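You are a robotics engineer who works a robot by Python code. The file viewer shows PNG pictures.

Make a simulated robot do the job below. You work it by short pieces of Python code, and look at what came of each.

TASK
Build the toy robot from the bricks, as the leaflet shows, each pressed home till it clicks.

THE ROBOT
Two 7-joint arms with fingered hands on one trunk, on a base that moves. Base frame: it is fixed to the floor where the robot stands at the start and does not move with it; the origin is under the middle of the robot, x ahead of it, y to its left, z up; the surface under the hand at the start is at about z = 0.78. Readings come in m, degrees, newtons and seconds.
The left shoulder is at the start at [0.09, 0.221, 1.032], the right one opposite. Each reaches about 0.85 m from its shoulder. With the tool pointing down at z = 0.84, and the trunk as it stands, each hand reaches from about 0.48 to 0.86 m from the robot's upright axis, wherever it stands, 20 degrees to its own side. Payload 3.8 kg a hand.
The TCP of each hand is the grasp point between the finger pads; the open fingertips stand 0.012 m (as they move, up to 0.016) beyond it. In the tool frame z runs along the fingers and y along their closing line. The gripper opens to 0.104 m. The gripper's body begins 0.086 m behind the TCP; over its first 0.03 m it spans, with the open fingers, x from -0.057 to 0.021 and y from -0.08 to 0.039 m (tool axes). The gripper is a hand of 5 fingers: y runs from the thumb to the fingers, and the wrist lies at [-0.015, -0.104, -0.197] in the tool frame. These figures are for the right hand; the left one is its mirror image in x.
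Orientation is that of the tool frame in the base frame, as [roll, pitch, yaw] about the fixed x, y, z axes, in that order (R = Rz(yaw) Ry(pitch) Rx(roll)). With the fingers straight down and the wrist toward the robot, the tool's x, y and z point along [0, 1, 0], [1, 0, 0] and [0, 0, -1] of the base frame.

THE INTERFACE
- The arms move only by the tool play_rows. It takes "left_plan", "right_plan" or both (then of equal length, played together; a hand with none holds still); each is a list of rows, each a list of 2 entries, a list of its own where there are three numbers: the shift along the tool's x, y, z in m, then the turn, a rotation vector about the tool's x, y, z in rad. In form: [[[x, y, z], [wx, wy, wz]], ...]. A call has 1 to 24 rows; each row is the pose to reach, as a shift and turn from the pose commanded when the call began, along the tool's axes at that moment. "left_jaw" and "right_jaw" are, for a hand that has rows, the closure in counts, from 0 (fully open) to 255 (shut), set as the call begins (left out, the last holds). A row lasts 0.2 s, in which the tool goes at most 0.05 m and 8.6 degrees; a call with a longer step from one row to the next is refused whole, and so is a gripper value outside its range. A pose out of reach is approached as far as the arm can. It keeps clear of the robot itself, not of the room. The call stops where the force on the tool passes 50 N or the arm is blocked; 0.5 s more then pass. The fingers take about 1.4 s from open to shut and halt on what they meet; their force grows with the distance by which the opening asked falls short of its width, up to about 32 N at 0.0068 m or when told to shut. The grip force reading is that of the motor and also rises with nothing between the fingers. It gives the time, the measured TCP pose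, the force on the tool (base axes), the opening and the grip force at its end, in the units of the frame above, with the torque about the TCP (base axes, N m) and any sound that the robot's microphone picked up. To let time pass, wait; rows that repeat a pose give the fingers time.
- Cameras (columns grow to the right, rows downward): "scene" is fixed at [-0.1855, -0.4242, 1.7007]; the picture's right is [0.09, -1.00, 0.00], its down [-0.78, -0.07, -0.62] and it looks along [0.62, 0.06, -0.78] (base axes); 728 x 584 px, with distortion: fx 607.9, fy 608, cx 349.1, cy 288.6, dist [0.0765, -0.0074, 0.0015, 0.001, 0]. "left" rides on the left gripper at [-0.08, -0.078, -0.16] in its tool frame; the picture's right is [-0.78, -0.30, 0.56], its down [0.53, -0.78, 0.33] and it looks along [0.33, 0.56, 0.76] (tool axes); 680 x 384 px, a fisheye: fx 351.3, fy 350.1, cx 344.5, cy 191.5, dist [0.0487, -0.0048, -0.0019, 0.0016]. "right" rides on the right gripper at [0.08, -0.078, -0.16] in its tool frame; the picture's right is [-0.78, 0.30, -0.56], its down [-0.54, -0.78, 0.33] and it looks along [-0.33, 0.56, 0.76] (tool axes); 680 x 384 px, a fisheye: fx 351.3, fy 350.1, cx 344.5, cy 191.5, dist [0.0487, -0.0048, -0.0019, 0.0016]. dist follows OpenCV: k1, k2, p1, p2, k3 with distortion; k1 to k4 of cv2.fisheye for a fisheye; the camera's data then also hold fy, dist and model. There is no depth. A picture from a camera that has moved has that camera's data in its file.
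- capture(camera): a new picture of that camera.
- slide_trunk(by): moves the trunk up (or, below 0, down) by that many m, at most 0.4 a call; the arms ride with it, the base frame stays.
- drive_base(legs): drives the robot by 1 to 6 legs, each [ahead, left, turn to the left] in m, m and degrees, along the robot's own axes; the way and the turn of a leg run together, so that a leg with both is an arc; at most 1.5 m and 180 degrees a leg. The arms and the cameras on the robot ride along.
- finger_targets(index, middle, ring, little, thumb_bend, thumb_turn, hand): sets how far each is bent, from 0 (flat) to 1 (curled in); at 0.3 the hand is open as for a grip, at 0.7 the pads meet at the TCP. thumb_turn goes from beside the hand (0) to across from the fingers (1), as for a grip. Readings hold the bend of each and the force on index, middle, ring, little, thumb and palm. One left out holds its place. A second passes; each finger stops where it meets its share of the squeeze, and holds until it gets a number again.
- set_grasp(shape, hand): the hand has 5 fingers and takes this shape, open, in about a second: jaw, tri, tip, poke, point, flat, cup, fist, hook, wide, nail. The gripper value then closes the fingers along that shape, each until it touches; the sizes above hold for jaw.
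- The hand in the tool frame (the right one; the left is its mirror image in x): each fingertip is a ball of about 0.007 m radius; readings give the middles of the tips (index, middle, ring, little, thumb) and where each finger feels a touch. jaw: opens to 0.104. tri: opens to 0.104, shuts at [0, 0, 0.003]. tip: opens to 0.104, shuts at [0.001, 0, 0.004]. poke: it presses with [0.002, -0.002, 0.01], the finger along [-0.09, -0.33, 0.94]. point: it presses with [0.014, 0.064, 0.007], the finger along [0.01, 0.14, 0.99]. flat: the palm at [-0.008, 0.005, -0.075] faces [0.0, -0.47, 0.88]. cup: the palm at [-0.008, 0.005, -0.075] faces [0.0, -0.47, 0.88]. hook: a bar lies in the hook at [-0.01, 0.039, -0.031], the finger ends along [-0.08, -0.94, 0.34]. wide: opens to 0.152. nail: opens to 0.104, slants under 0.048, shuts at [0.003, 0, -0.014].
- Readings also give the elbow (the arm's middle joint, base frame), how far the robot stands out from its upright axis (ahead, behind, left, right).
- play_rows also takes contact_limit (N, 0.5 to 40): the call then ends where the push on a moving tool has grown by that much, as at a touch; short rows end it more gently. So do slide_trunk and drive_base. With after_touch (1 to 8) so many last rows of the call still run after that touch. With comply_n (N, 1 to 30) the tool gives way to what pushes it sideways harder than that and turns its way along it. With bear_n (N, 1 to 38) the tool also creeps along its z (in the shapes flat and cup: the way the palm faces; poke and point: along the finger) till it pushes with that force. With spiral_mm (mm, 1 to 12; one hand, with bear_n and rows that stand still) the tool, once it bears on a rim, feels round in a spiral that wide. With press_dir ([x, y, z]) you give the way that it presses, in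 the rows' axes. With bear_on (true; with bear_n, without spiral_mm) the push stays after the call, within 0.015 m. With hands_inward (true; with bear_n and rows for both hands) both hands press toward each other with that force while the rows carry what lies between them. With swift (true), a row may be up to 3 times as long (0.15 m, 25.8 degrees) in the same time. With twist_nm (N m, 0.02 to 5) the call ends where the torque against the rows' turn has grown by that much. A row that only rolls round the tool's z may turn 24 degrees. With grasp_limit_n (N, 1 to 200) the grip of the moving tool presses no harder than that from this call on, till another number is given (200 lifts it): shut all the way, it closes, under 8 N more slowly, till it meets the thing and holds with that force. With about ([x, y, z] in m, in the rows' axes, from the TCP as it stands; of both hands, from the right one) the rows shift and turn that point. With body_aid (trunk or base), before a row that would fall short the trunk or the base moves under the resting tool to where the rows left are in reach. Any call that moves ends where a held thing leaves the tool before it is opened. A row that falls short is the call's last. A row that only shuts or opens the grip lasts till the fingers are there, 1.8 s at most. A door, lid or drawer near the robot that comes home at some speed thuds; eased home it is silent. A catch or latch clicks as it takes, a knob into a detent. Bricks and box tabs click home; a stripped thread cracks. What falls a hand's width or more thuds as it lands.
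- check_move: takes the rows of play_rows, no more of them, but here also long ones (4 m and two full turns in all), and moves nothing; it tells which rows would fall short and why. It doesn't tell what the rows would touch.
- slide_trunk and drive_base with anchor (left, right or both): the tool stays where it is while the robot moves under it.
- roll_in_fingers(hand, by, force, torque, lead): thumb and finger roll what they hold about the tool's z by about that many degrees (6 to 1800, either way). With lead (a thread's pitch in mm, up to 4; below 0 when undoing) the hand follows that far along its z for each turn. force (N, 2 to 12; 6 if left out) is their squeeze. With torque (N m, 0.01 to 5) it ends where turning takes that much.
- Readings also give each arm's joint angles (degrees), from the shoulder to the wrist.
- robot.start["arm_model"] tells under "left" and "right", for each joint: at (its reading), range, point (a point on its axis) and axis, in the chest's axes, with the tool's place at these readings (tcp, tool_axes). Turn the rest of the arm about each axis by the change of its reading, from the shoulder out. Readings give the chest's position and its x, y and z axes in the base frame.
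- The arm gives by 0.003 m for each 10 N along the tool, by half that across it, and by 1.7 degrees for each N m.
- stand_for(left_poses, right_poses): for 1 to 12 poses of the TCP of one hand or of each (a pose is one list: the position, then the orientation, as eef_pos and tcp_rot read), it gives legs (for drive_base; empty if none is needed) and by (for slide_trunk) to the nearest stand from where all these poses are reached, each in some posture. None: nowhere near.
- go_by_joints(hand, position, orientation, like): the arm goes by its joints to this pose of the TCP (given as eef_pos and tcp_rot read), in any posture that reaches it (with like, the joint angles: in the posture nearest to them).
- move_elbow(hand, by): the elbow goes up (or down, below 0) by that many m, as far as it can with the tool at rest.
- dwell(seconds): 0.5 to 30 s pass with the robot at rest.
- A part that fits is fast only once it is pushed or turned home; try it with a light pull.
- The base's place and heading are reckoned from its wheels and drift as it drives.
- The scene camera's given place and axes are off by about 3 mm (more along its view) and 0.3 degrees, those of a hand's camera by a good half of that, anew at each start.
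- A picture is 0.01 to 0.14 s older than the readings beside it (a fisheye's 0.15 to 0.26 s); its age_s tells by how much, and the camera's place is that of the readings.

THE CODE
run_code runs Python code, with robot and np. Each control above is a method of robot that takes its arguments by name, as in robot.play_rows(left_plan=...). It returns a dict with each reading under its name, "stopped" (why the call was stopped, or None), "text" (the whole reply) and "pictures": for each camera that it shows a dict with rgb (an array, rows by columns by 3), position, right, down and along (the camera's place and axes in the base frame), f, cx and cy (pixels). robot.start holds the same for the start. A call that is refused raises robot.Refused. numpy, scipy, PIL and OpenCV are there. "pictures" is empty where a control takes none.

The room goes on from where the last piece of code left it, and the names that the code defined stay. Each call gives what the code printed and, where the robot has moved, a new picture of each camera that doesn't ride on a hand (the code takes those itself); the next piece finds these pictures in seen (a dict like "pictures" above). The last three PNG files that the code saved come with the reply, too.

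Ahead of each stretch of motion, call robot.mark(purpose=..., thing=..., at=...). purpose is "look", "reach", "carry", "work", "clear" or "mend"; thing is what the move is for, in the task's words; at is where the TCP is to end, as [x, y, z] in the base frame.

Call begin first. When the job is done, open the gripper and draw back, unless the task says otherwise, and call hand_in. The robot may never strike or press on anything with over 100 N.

Request:
begin()

```text
The code runs in /workdir/runs/start0.
t: 0.0
left_eef_pos: [0.4954, -0.0381, 1.0466]
left_tcp_rot: [180.0, 0.0, 90.0]
left_wrist_force: [-0.6, -0.2, -0.9]
left_wrist_torque: [-0.03, -0.02, -0.03]
left_opening: 0.1038
left_grip_force: 0.1
left_shape: jaw
left_bend: [0.3, 0.3, 0.3, 0.3, 0.3, 0.97]
left_finger forces: [0.0, 0.0, 0.0, 0.0, 0.1, 0.0]
left_fingertips: [[-0.0066, 0.0579, 0.003], [0.0117, 0.0584, 0.0039], [0.0281, 0.0587, 0.0], [0.0427, 0.0566, -0.0198], [0.0, -0.0588, 0.0019]]
left_joint angles: [112.2, 12.4, -59.6, 100.6, 61.3, -115.2, 73.4]
left_elbow: [0.3799, 0.2614, 1.0771]
right_eef_pos: [0.4236, -0.4275, 1.0668]
right_tcp_rot: [179.9, 0.0, 90.0]
right_wrist_force: [0.0, -0.6, -0.2]
right_wrist_torque: [-0.01, 0.01, -0.01]
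right_opening: 0.1038
right_grip_force: 0.1
right_shape: jaw
right_bend: [0.3, 0.3, 0.3, 0.3, 0.3, 0.97]
right_finger forces: [0.1, 0.0, 0.0, 0.0, 0.0, 0.1]
right_fingertips: [[0.0056, 0.058, 0.0026], [-0.0107, 0.0594, 0.0042], [-0.0283, 0.0591, -0.0006], [-0.043, 0.0569, -0.0192], [0.0, -0.0596, 0.0024]]
right_joint angles: [47.5, 75.3, 22.8, 112.6, 82.3, -110.7, 17.5]
right_elbow: [0.147, -0.5053, 0.9922]
trunk travel left (down, up): [-0.125, 0.331]
robot x, y, heading: [0.0015, -0.0015, -0.1]
stands out: [0.572, 0.328, 0.324, 0.574]
chest position: [0.0525, 0.0008, 1.0433]
chest axes: [[0.9593, 0.0, -0.2825], [0.0, 1.0, 0.0001], [0.2825, -0.0001, 0.9593]]
at 0 s; pictures: scene
```

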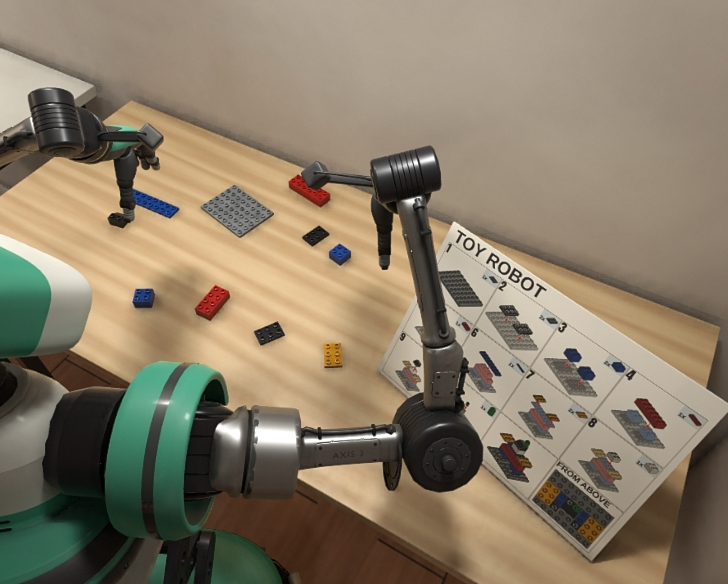

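```python
from PIL import Image
import cv2, os, json
print(robot.start.keys())
for c in ['scene','left','right']:
    r=robot.capture(camera=c)
    p=r['pictures'][c]
    print(c,{k:v for k,v in p.items() if k!='rgb'})
    im=Image.fromarray(p['rgb']); im=im.resize((im.width*2,im.height*2),Image.LANCZOS); im.save(f'{c}0.png')
print(robot.start['arm_model'])
print(os.getcwd(), os.listdir('.'))
```

```text
dict_keys(['stopped', 'text', 't', 'left_eef_pos', 'left_tcp_rot', 'left_wrist_force', 'left_wrist_torque', 'left_opening', 'left_grip_force', 'left_shape', 'left_bend', 'left_finger forces', 'left_fingertips', 'left_joint angles', 'left_elbow', 'right_eef_pos', 'right_tcp_rot', 'right_wrist_force', 'right_wrist_torque', 'right_opening', 'right_grip_force', 'right_shape', 'right_bend', 'right_finger forces', 'right_fingertips', 'right_joint angles', 'right_elbow', 'trunk travel left (down, up)', 'robot x, y, heading', 'stands out', 'chest position', 'chest axes', 'pictures', 'arm_model'])
scene {'position': array([-0.1855, -0.4242,  1.7007]), 'right': array([ 0.0932, -0.9956,  0.    ]), 'down': array([-0.7814, -0.0732, -0.6197]), 'along': array([ 0.617 ,  0.0578, -0.7849]), 'f': 607.9, 'cx': 349.1, 'cy': 288.6, 'fy': 608.0, 'dist': array([ 0.0765, -0.0074,  0.0015,  0.001 ,  0.    ]), 'model': 'radial', 'age_s': 0.049}
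left {'position': array([ 0.4172, -0.1186,  1.2081]), 'right': array([-0.2943, -0.7768, -0.5567]), 'down': array([-0.7776,  0.5333, -0.3331]), 'along': array([ 0.5556,  0.3349, -0.761 ]), 'f': 351.3, 'cx': 344.5, 'cy': 191.5, 'fy': 350.1, 'dist': array([ 0.0487, -0.0048, -0.0019,  0.0016]), 'model': 'fisheye', 'age_s': 0.185}
right {'position': array([ 0.3495, -0.3481,  1.2275]), 'right': array([ 0.2966, -0.7766,  0.5557]), 'down': array([-0.7765, -0.5349, -0.333 ]), 'along': array([ 0.5559, -0.3327, -0.7617]), 'f': 351.3, 'cx': 344.5, 'cy': 191.5, 'fy': 350.1, 'dist': array([ 0.0487, -0.0048, -0.0019,  0.0016]), 'model': 'fisheye', 'age_s': 0.211}
{'left': {'at': [112.25, 12.37, -59.57, 100.6, 61.32, -115.17, 73.36], 'range': [[-66.0, 170.0], [-23.0, 147.0], [-147.0, 147.0], [2.0, 144.0], [-164.0, 164.0], [-115.0, 115.0], [-172.0, 172.0]], 'point': [[0.0396, 0.1522, 0.0002], [0.0396, 0.2212, 0.0002], [0.1188, 0.24, 0.0326], [0.303, 0.2589, 0.1242], [0.3095, 0.1695, 0.1863], [0.2678, -0.0239, 0.2892], [0.312, -0.0239, 0.2565]], 'axis': [[0.0, -1.0, 0.0001], [-0.3789, 0.0001, 0.9254], [-0.904, -0.2142, -0.3701], [0.4271, -0.4949, -0.7568], [0.1869, 0.8672, -0.4616], [-0.5711, -0.2864, -0.7693], [-0.8029, 0.0, 0.5961]], 'slides': [False, False, False, False, False, False, False], 'tcp': [0.4238, -0.0389, 0.1295], 'tool_axes': [[-0.0001, 1.0, 0.0], [0.9593, 0.0001, 0.2825], [0.2825, 0.0, -0.9593]]}, 'right': {'at': [47.46, 75.34, 22.85, 112.61, 82.33, -110.71, 17.5], 'range': [[-66.0, 170.0], [-23.0, 147.0], [-147.0, 147.0], [2.0, 144.0], [-164.0, 164.0], [-115.0, 115.0], [-172.0, 172.0]], 'point': [[0.0396, -0.152, 0.0002], [0.0396, -0.221, 0.0002], [0.056, -0.3057, -0.0148], [0.1043, -0.5064, -0.0221], [0.1393, -0.5044, 0.0811], [0.1946, -0.4416, 0.2879], [0.2387, -0.4416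, 0.2551]], 'axis': [[0.0, -1.0, 0.0001], [-0.6758, -0.0001, -0.737], [0.1865, -0.9675, -0.1709], [-0.9195, -0.2332, 0.3164], [0.2477, 0.2814, 0.9271], [0.1798, -0.9536, 0.2414], [0.803, 0.0005, -0.596]], 'slides': [False, False, False, False, False, False, False], 'tcp': [0.3505, -0.4265, 0.1282], 'tool_axes': [[-0.0006, 1.0, 0.0001], [0.9592, 0.0005, 0.2826], [0.2826, 0.0003, -0.9592]]}}
/workdir/runs/start0 ['now.json', '.link', 'left0.png', '.new', '.mark', '.shown', 'right0.png', 'scene0.png', 'printed.txt', 'pics']
at 0 s; pictures: scene0.png, left0.png, right0.png
```

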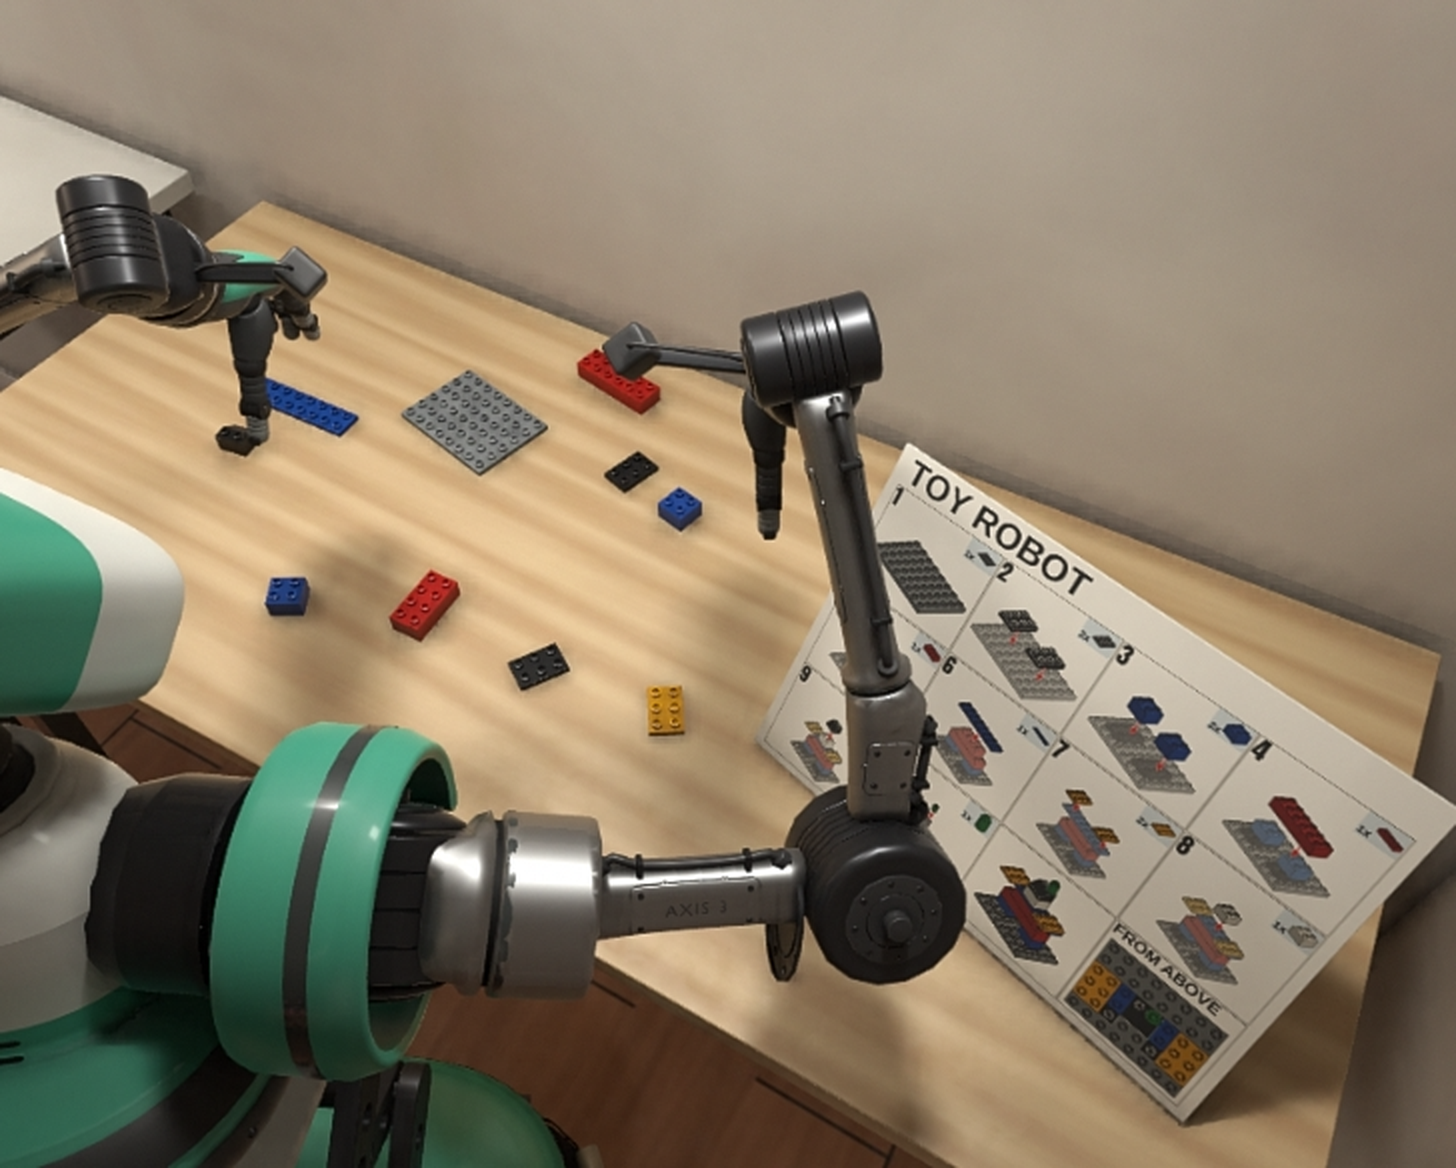

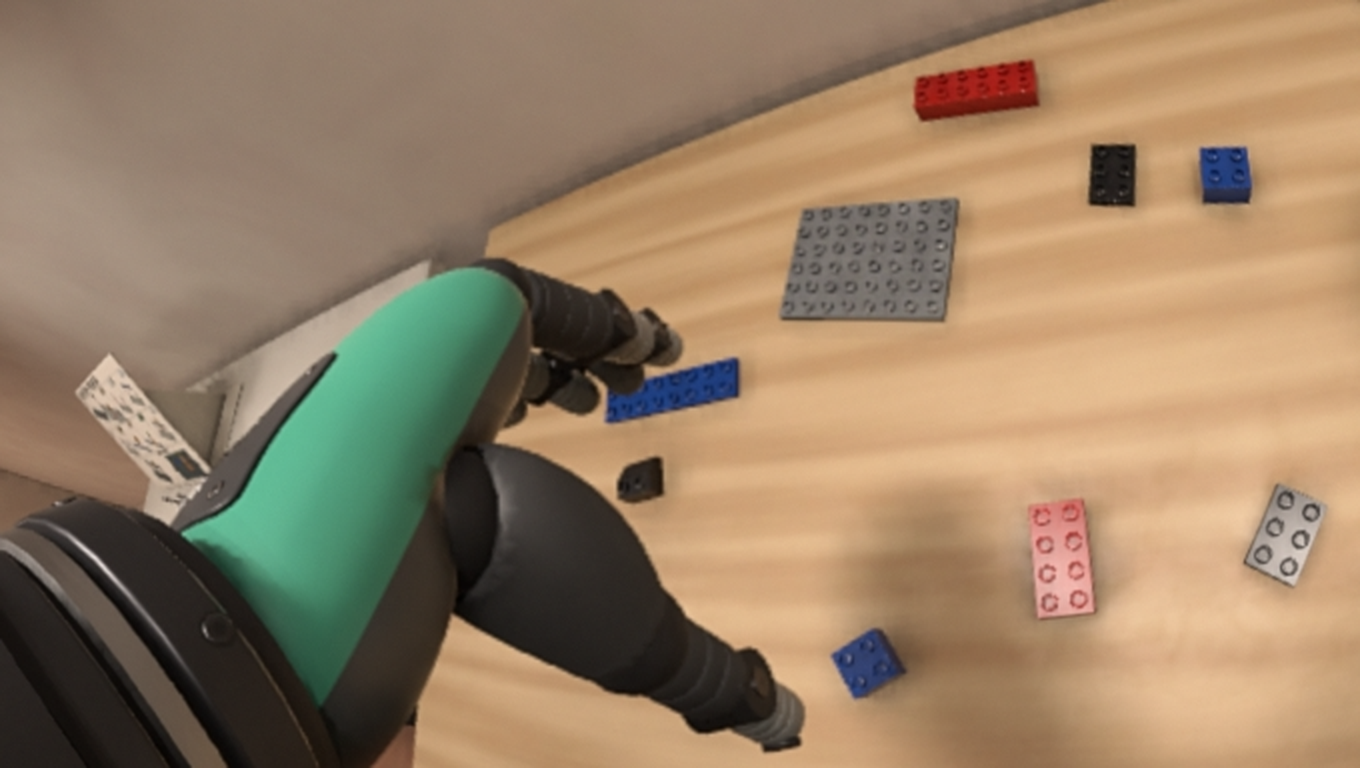

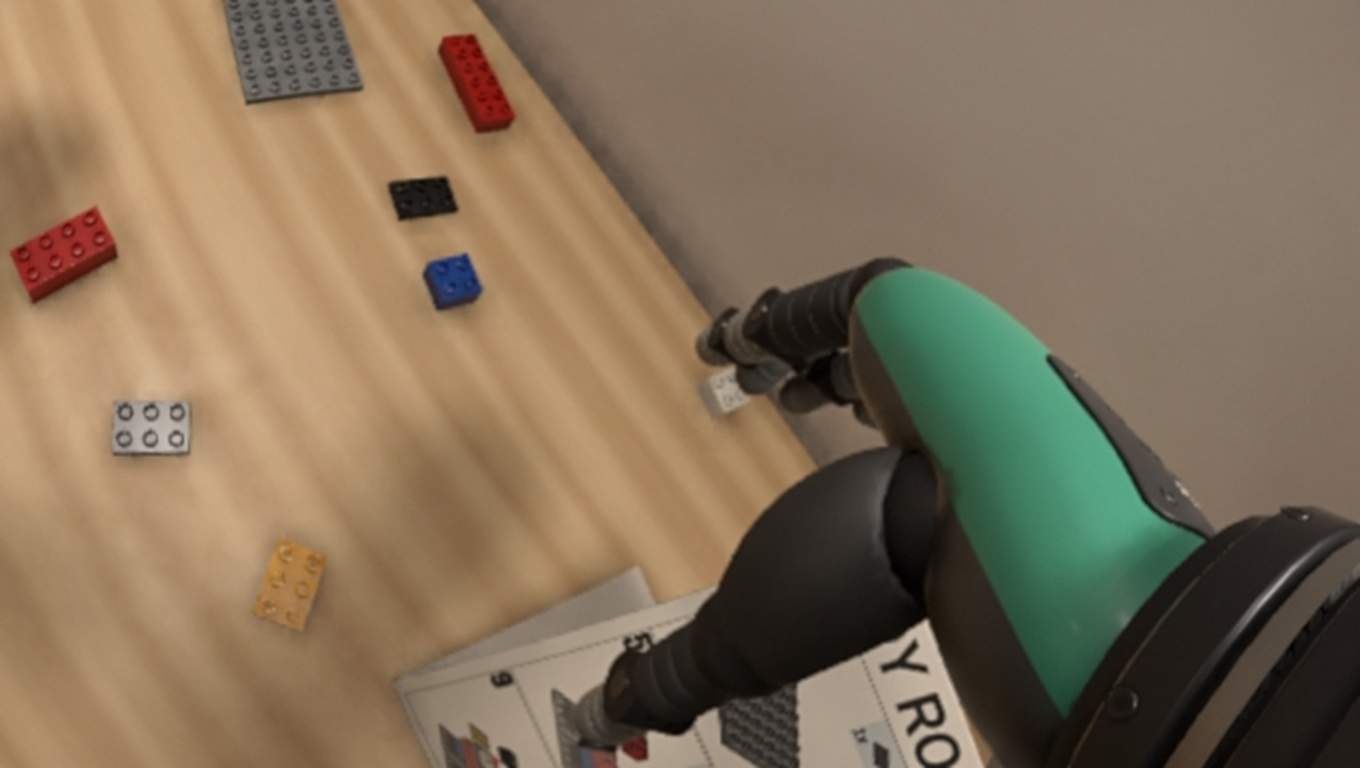

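```python
from scipy.spatial.transform import Rotation as Rot
def camR(p): return np.array([p['right'],p['down'],p['along']])
def proj(p,P):
    P=np.asarray(P,float); sh=P.shape[:-1]
    Q=(P.reshape(-1,3)-p['position'])@camR(p).T
    d=p['dist']
    if p['model']=='fisheye':
        r=np.hypot(Q[:,0],Q[:,1]); th=np.arctan2(r,Q[:,2])
        td=th*(1+d[0]*th**2+d[1]*th**4+d[2]*th**6+d[3]*th**8)
        s=td/np.maximum(r,1e-12); x=Q[:,0]*s; y=Q[:,1]*s
    else:
        a=Q[:,0]/Q[:,2]; b=Q[:,1]/Q[:,2]; r2=a*a+b*b
        k=1+d[0]*r2+d[1]*r2**2+d[4]*r2**3
        x=a*k+2*d[2]*a*b+d[3]*(r2+2*a*a); y=b*k+d[2]*(r2+2*b*b)+2*d[3]*a*b
    return np.stack([p['f']*x+p['cx'],p['fy']*y+p['cy']],-1).reshape(sh+(2,))
def ray(p,uv):
    uv=np.asarray(uv,float).reshape(-1,2)
    K=np.array([[p['f'],0,p['cx']],[0,p['fy'],p['cy']],[0,0,1]])
    if p['model']=='fisheye':
        x=(uv[:,0]-p['cx'])/p['f']; y=(uv[:,1]-p['cy'])/p['fy']; td=np.hypot(x,y); th=td.copy(); d=p['dist']
        for i in range(20): th=td/(1+d[0]*th**2+d[1]*th**4+d[2]*th**6+d[3]*th**8)
        s=np.sin(th)/np.maximum(td,1e-12)
        v=np.stack([x*s,y*s,np.cos(th)],-1)
    else:
        n=cv2.undistortPoints(uv.reshape(-1,1,2),K,np.array(p['dist'])).reshape(-1,2)
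        v=np.c_[n,np.ones(len(n))]
    v=v@np.linalg.inv(camR(p)).T
    return v/np.linalg.norm(v,axis=1,keepdims=True)
def onz(p,uv,z):
    v=ray(p,uv); t=(z-p['position'][2])/v[:,2]
    return p['position']+v*t[:,None]
def tri(obs):
    A=np.zeros((3,3));b=np.zeros(3)
    for p,uv in obs:
        v=ray(p,uv)[0]; M=np.eye(3)-np.outer(v,v); A+=M;b+=M@p['position']
    X=np.linalg.solve(A,b)
    return X,[np.round(proj(p,X)-np.array(uv),1) for p,uv in obs]
def ortho(p,xr,yr,z,res=0.001,interp=cv2.INTER_CUBIC):
    # up = +x, left = +y
    xs=np.arange(xr[1],xr[0],-res); ys=np.arange(yr[1],yr[0],-res)
    X,Y=np.meshgrid(xs,ys,indexing='ij')
    uv=proj(p,np.stack([X,Y,np.full_like(X,z)],-1)).astype(np.float32)
    return cv2.remap(p['rgb'],uv[...,0],uv[...,1],interp)
def grid(im,xr,yr,res,step=0.05):
    im=im.copy()
    for x in np.arange(np.ceil(xr[0]/step)*step,xr[1],step):
        r=int(round((xr[1]-x)/res)); cv2.line(im,(0,r),(12,r),(255,255,0),1); cv2.putText(im,f'{x:.2f}',(14,r+4),0,0.4,(255,255,0),1)
    for y in np.arange(np.ceil(yr[0]/step)*step,yr[1],step):
        c=int(round((yr[1]-y)/res)); cv2.line(im,(c,0),(c,12),(255,255,0),1); cv2.putText(im,f'{y:.2f}',(c-15,24),0,0.4,(255,255,0),1)
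    return im
def save(im,n): Image.fromarray(im).save(n)
def crop(p,x0,y0,x1,y1,k):
    rgb=p['rgb'] if isinstance(p,dict) else p
    return cv2.resize(rgb[y0:y1,x0:x1],None,fx=k,fy=k,interpolation=cv2.INTER_CUBIC)
def cap(c): return robot.capture(camera=c)['pictures'][c]
S0,L0,R0=cap('scene'),cap('left'),cap('right')
xr=(0.1,0.95);yr=(-0.95,0.5)
save(grid(ortho(S0,xr,yr,0.78),xr,yr,0.001),'o_s.png')
save(crop(S0,380,210,728,570,4),'leaf.png')
```

```text
at 0 s; pictures: o_s.png, leaf.png
```

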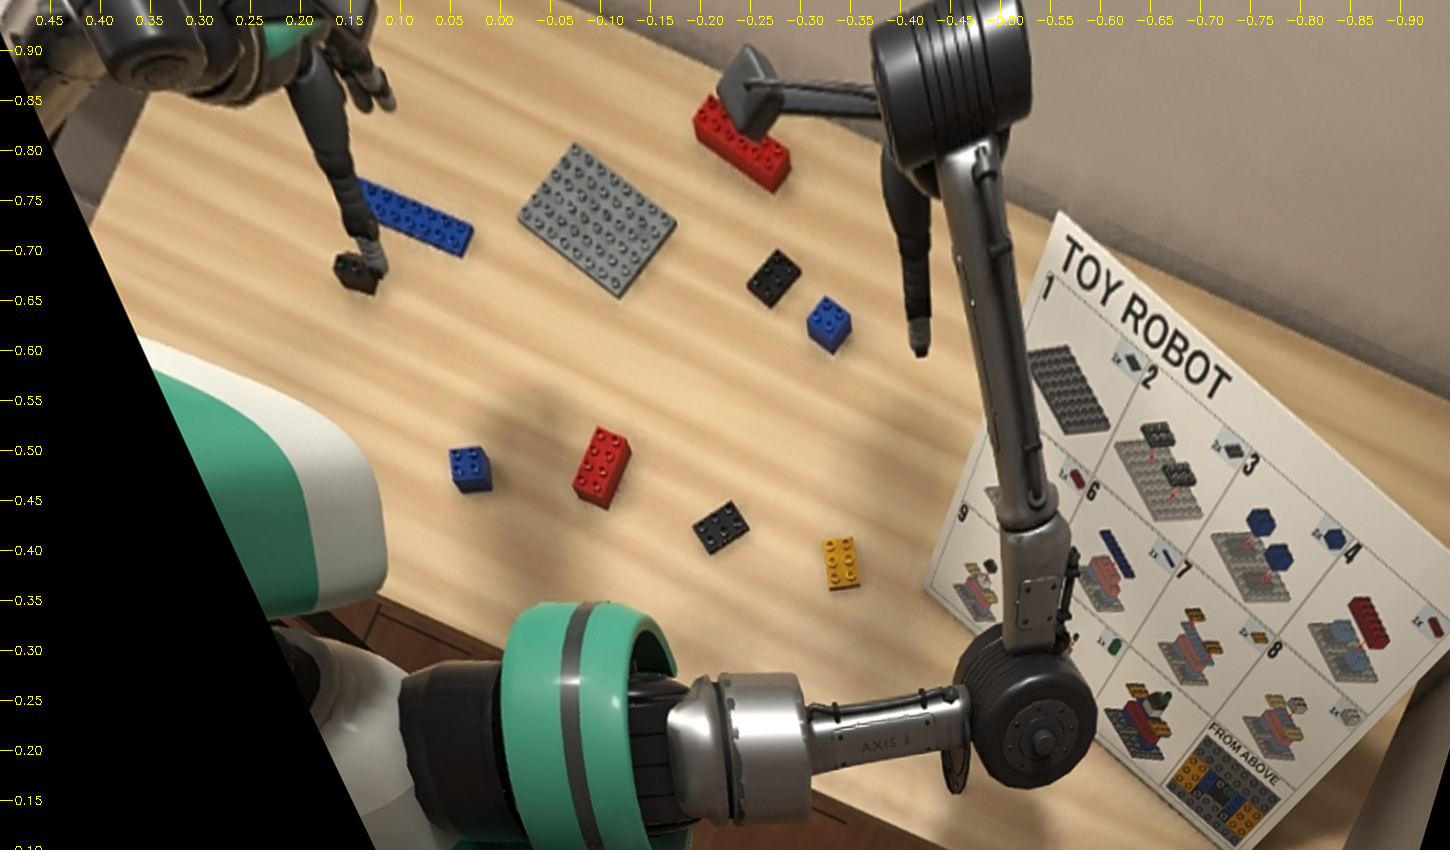

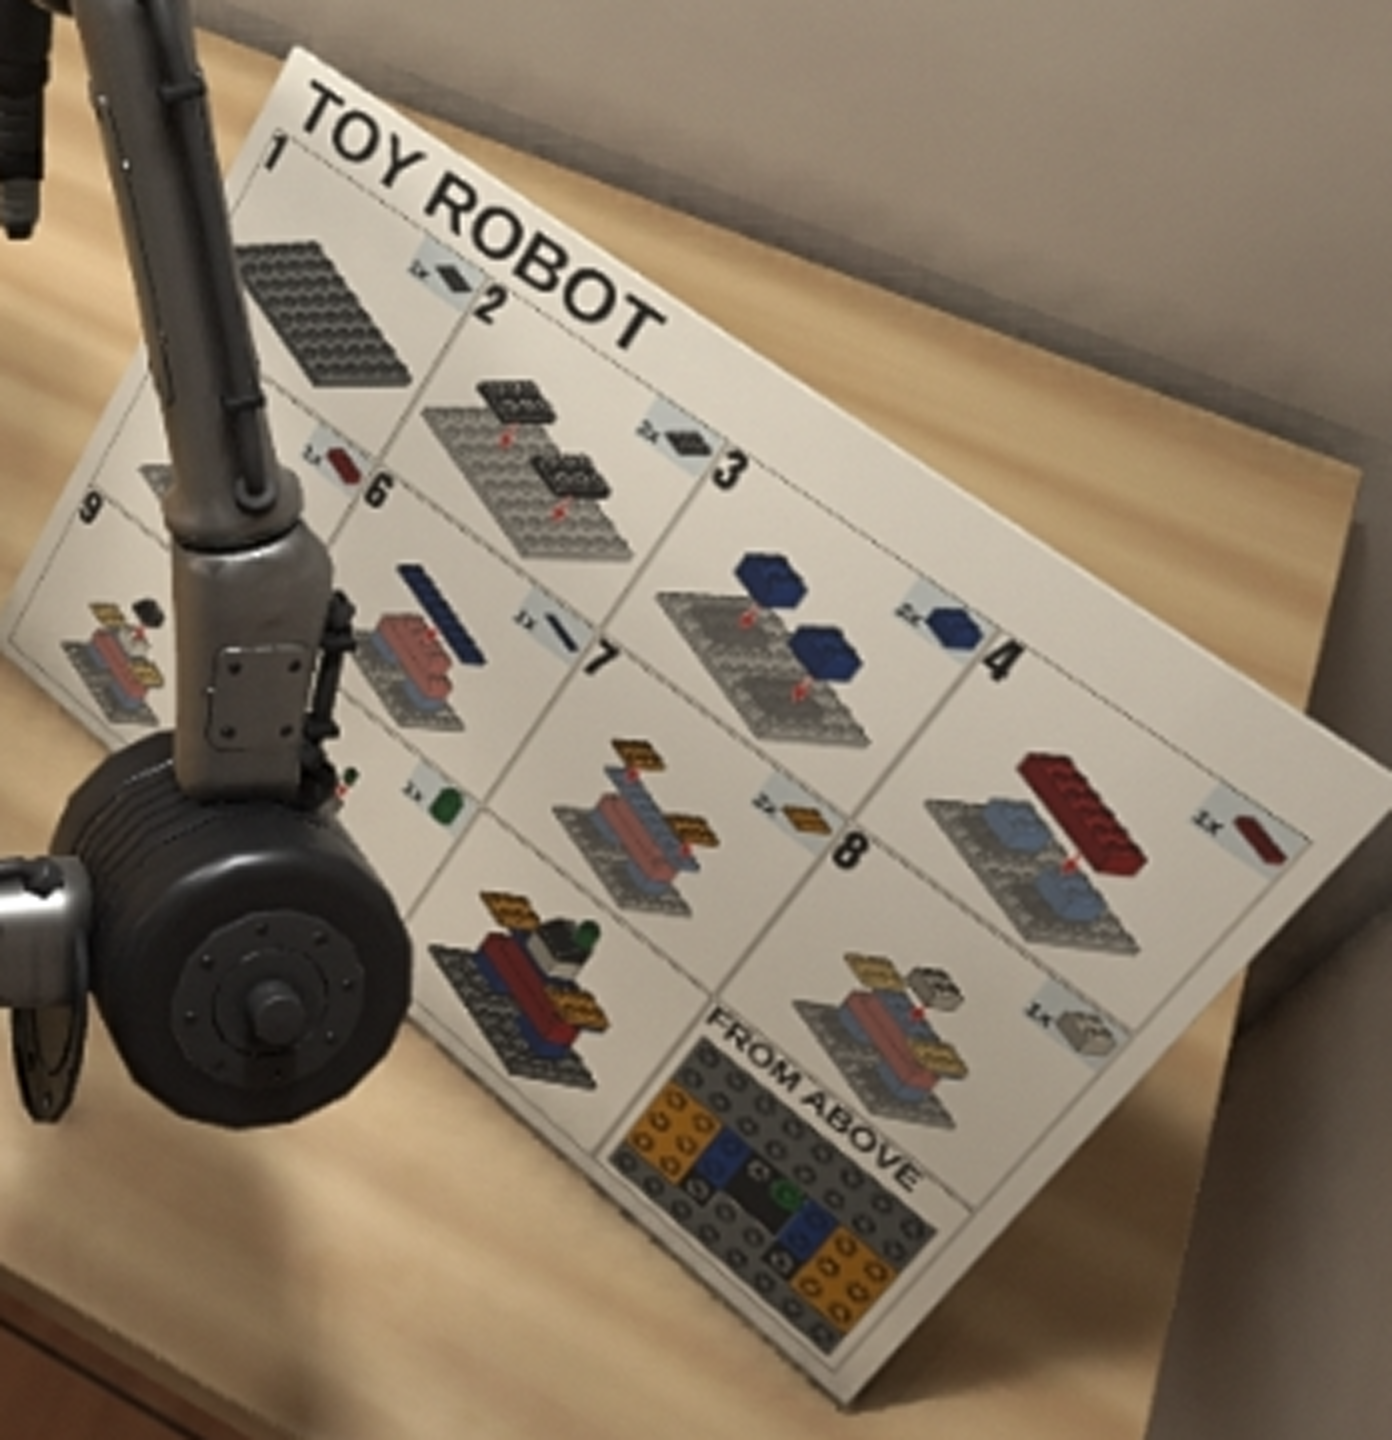

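```python
import time
def capavg(c,n=8):
    ps=[cap(c) for i in range(n)]
    p=dict(ps[-1]); p['f32']=np.mean([q['rgb'].astype(np.float32) for q in ps],0); p['rgb']=np.clip(p['f32']+.5,0,255).astype(np.uint8)
    p['sd']=np.std([q['rgb'].astype(np.float32) for q in ps],0).mean()
    return p
t=time.time()
S0=capavg('scene',12); L0=capavg('left',8); R0=capavg('right',8); print(time.time()-t,S0['sd'],L0['sd'],R0['sd'])
print(robot.capture(camera='scene')['text'])
save(crop(S0,500,380,728,570,6),'leaf.png')
xr=(0.25,0.95);yr=(-0.7,0.4)
save(grid(ortho(L0,xr,yr,0.78),xr,yr,0.001),'o_l.png')
save(grid(ortho(R0,xr,yr,0.78),xr,yr,0.001),'o_r.png')
```

```text
13.758871793746948 0.75014406 3.4076421 7.6245174
taken
at 0 s; pictures: leaf.png, o_l.png, o_r.png
```

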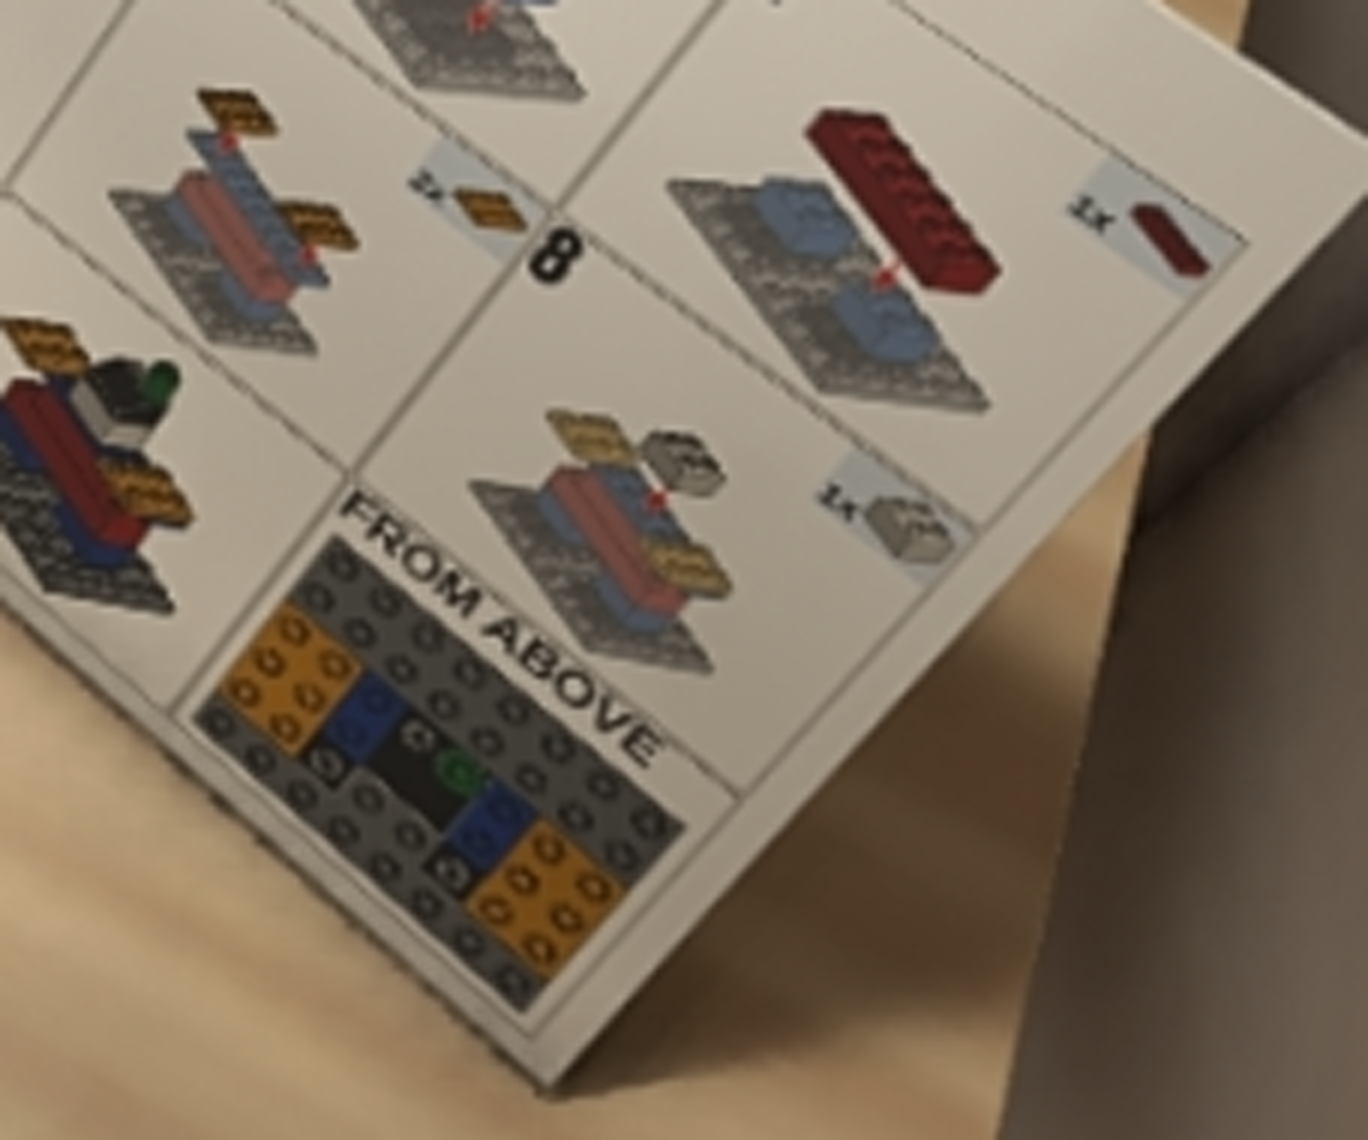

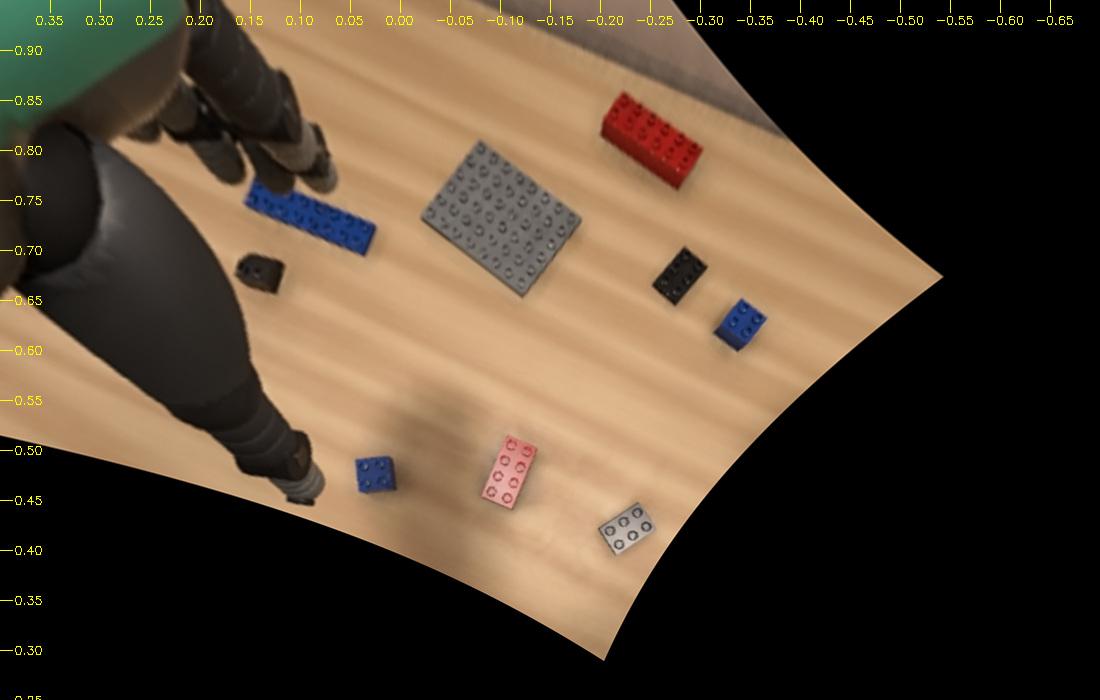

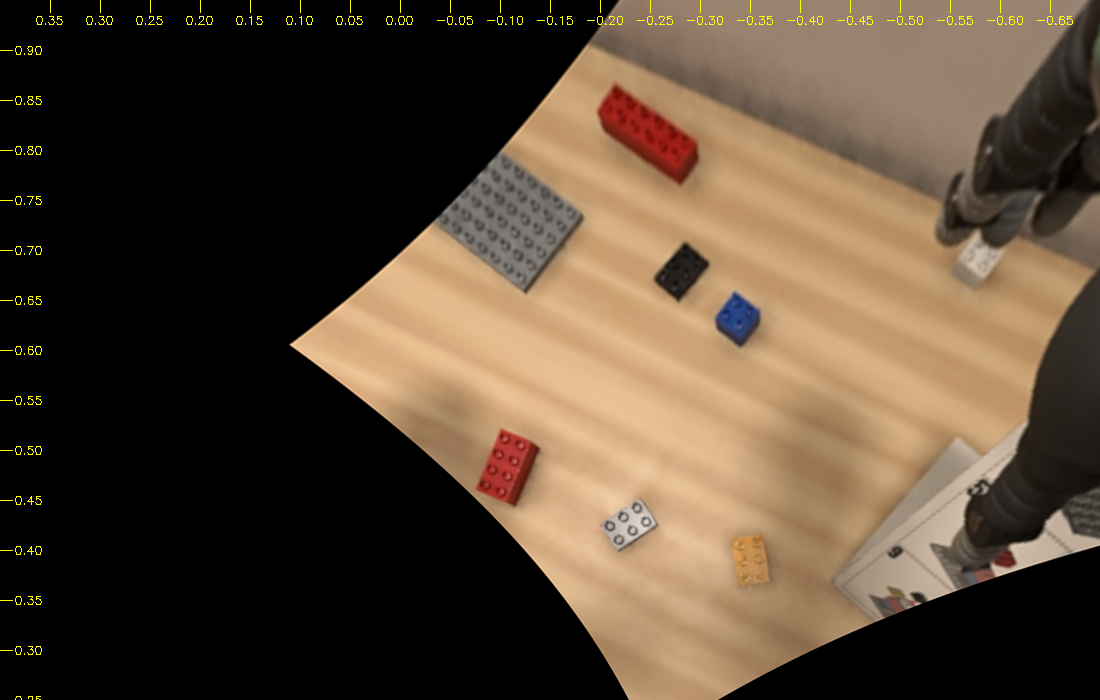

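```python
def undist_pts(p,uv):
    v=ray(p,uv)@camR(p).T
    return v[:,:2]/v[:,2:]
def rectify(p,corners,W,H,margin=0):
    n=undist_pts(p,corners).astype(np.float32)
    dst=np.float32([[0,0],[W,0],[W,H],[0,H]])+margin
    Hm=cv2.getPerspectiveTransform(dst,n)
    U,V=np.meshgrid(np.arange(W+2*margin),np.arange(H+2*margin))
    q=np.stack([U,V,np.ones_like(U)],-1)@Hm.T; q=q/q[...,2:]
    P=q@np.linalg.inv(camR(p)).T+p['position']
    uv=proj(p,P).astype(np.float32)
    return cv2.remap(p['rgb'],uv[...,0],uv[...,1],cv2.INTER_LANCZOS4)
lc=[[380+293/4-.5,210+46/4-.5],[735,409],[380+846/4-.5,210+1405/4-.5],[377.5,371]]
im=rectify(S0,lc,1500,1150)
save(im,'leaf.png')
print(onz(S0,[lc[2],lc[3]],0.78))
```

```text
[[ 0.08772356 -0.73806222  0.78      ]
 [ 0.36110114 -0.42264778  0.78      ]]
at 0 s; pictures: leaf.png
```

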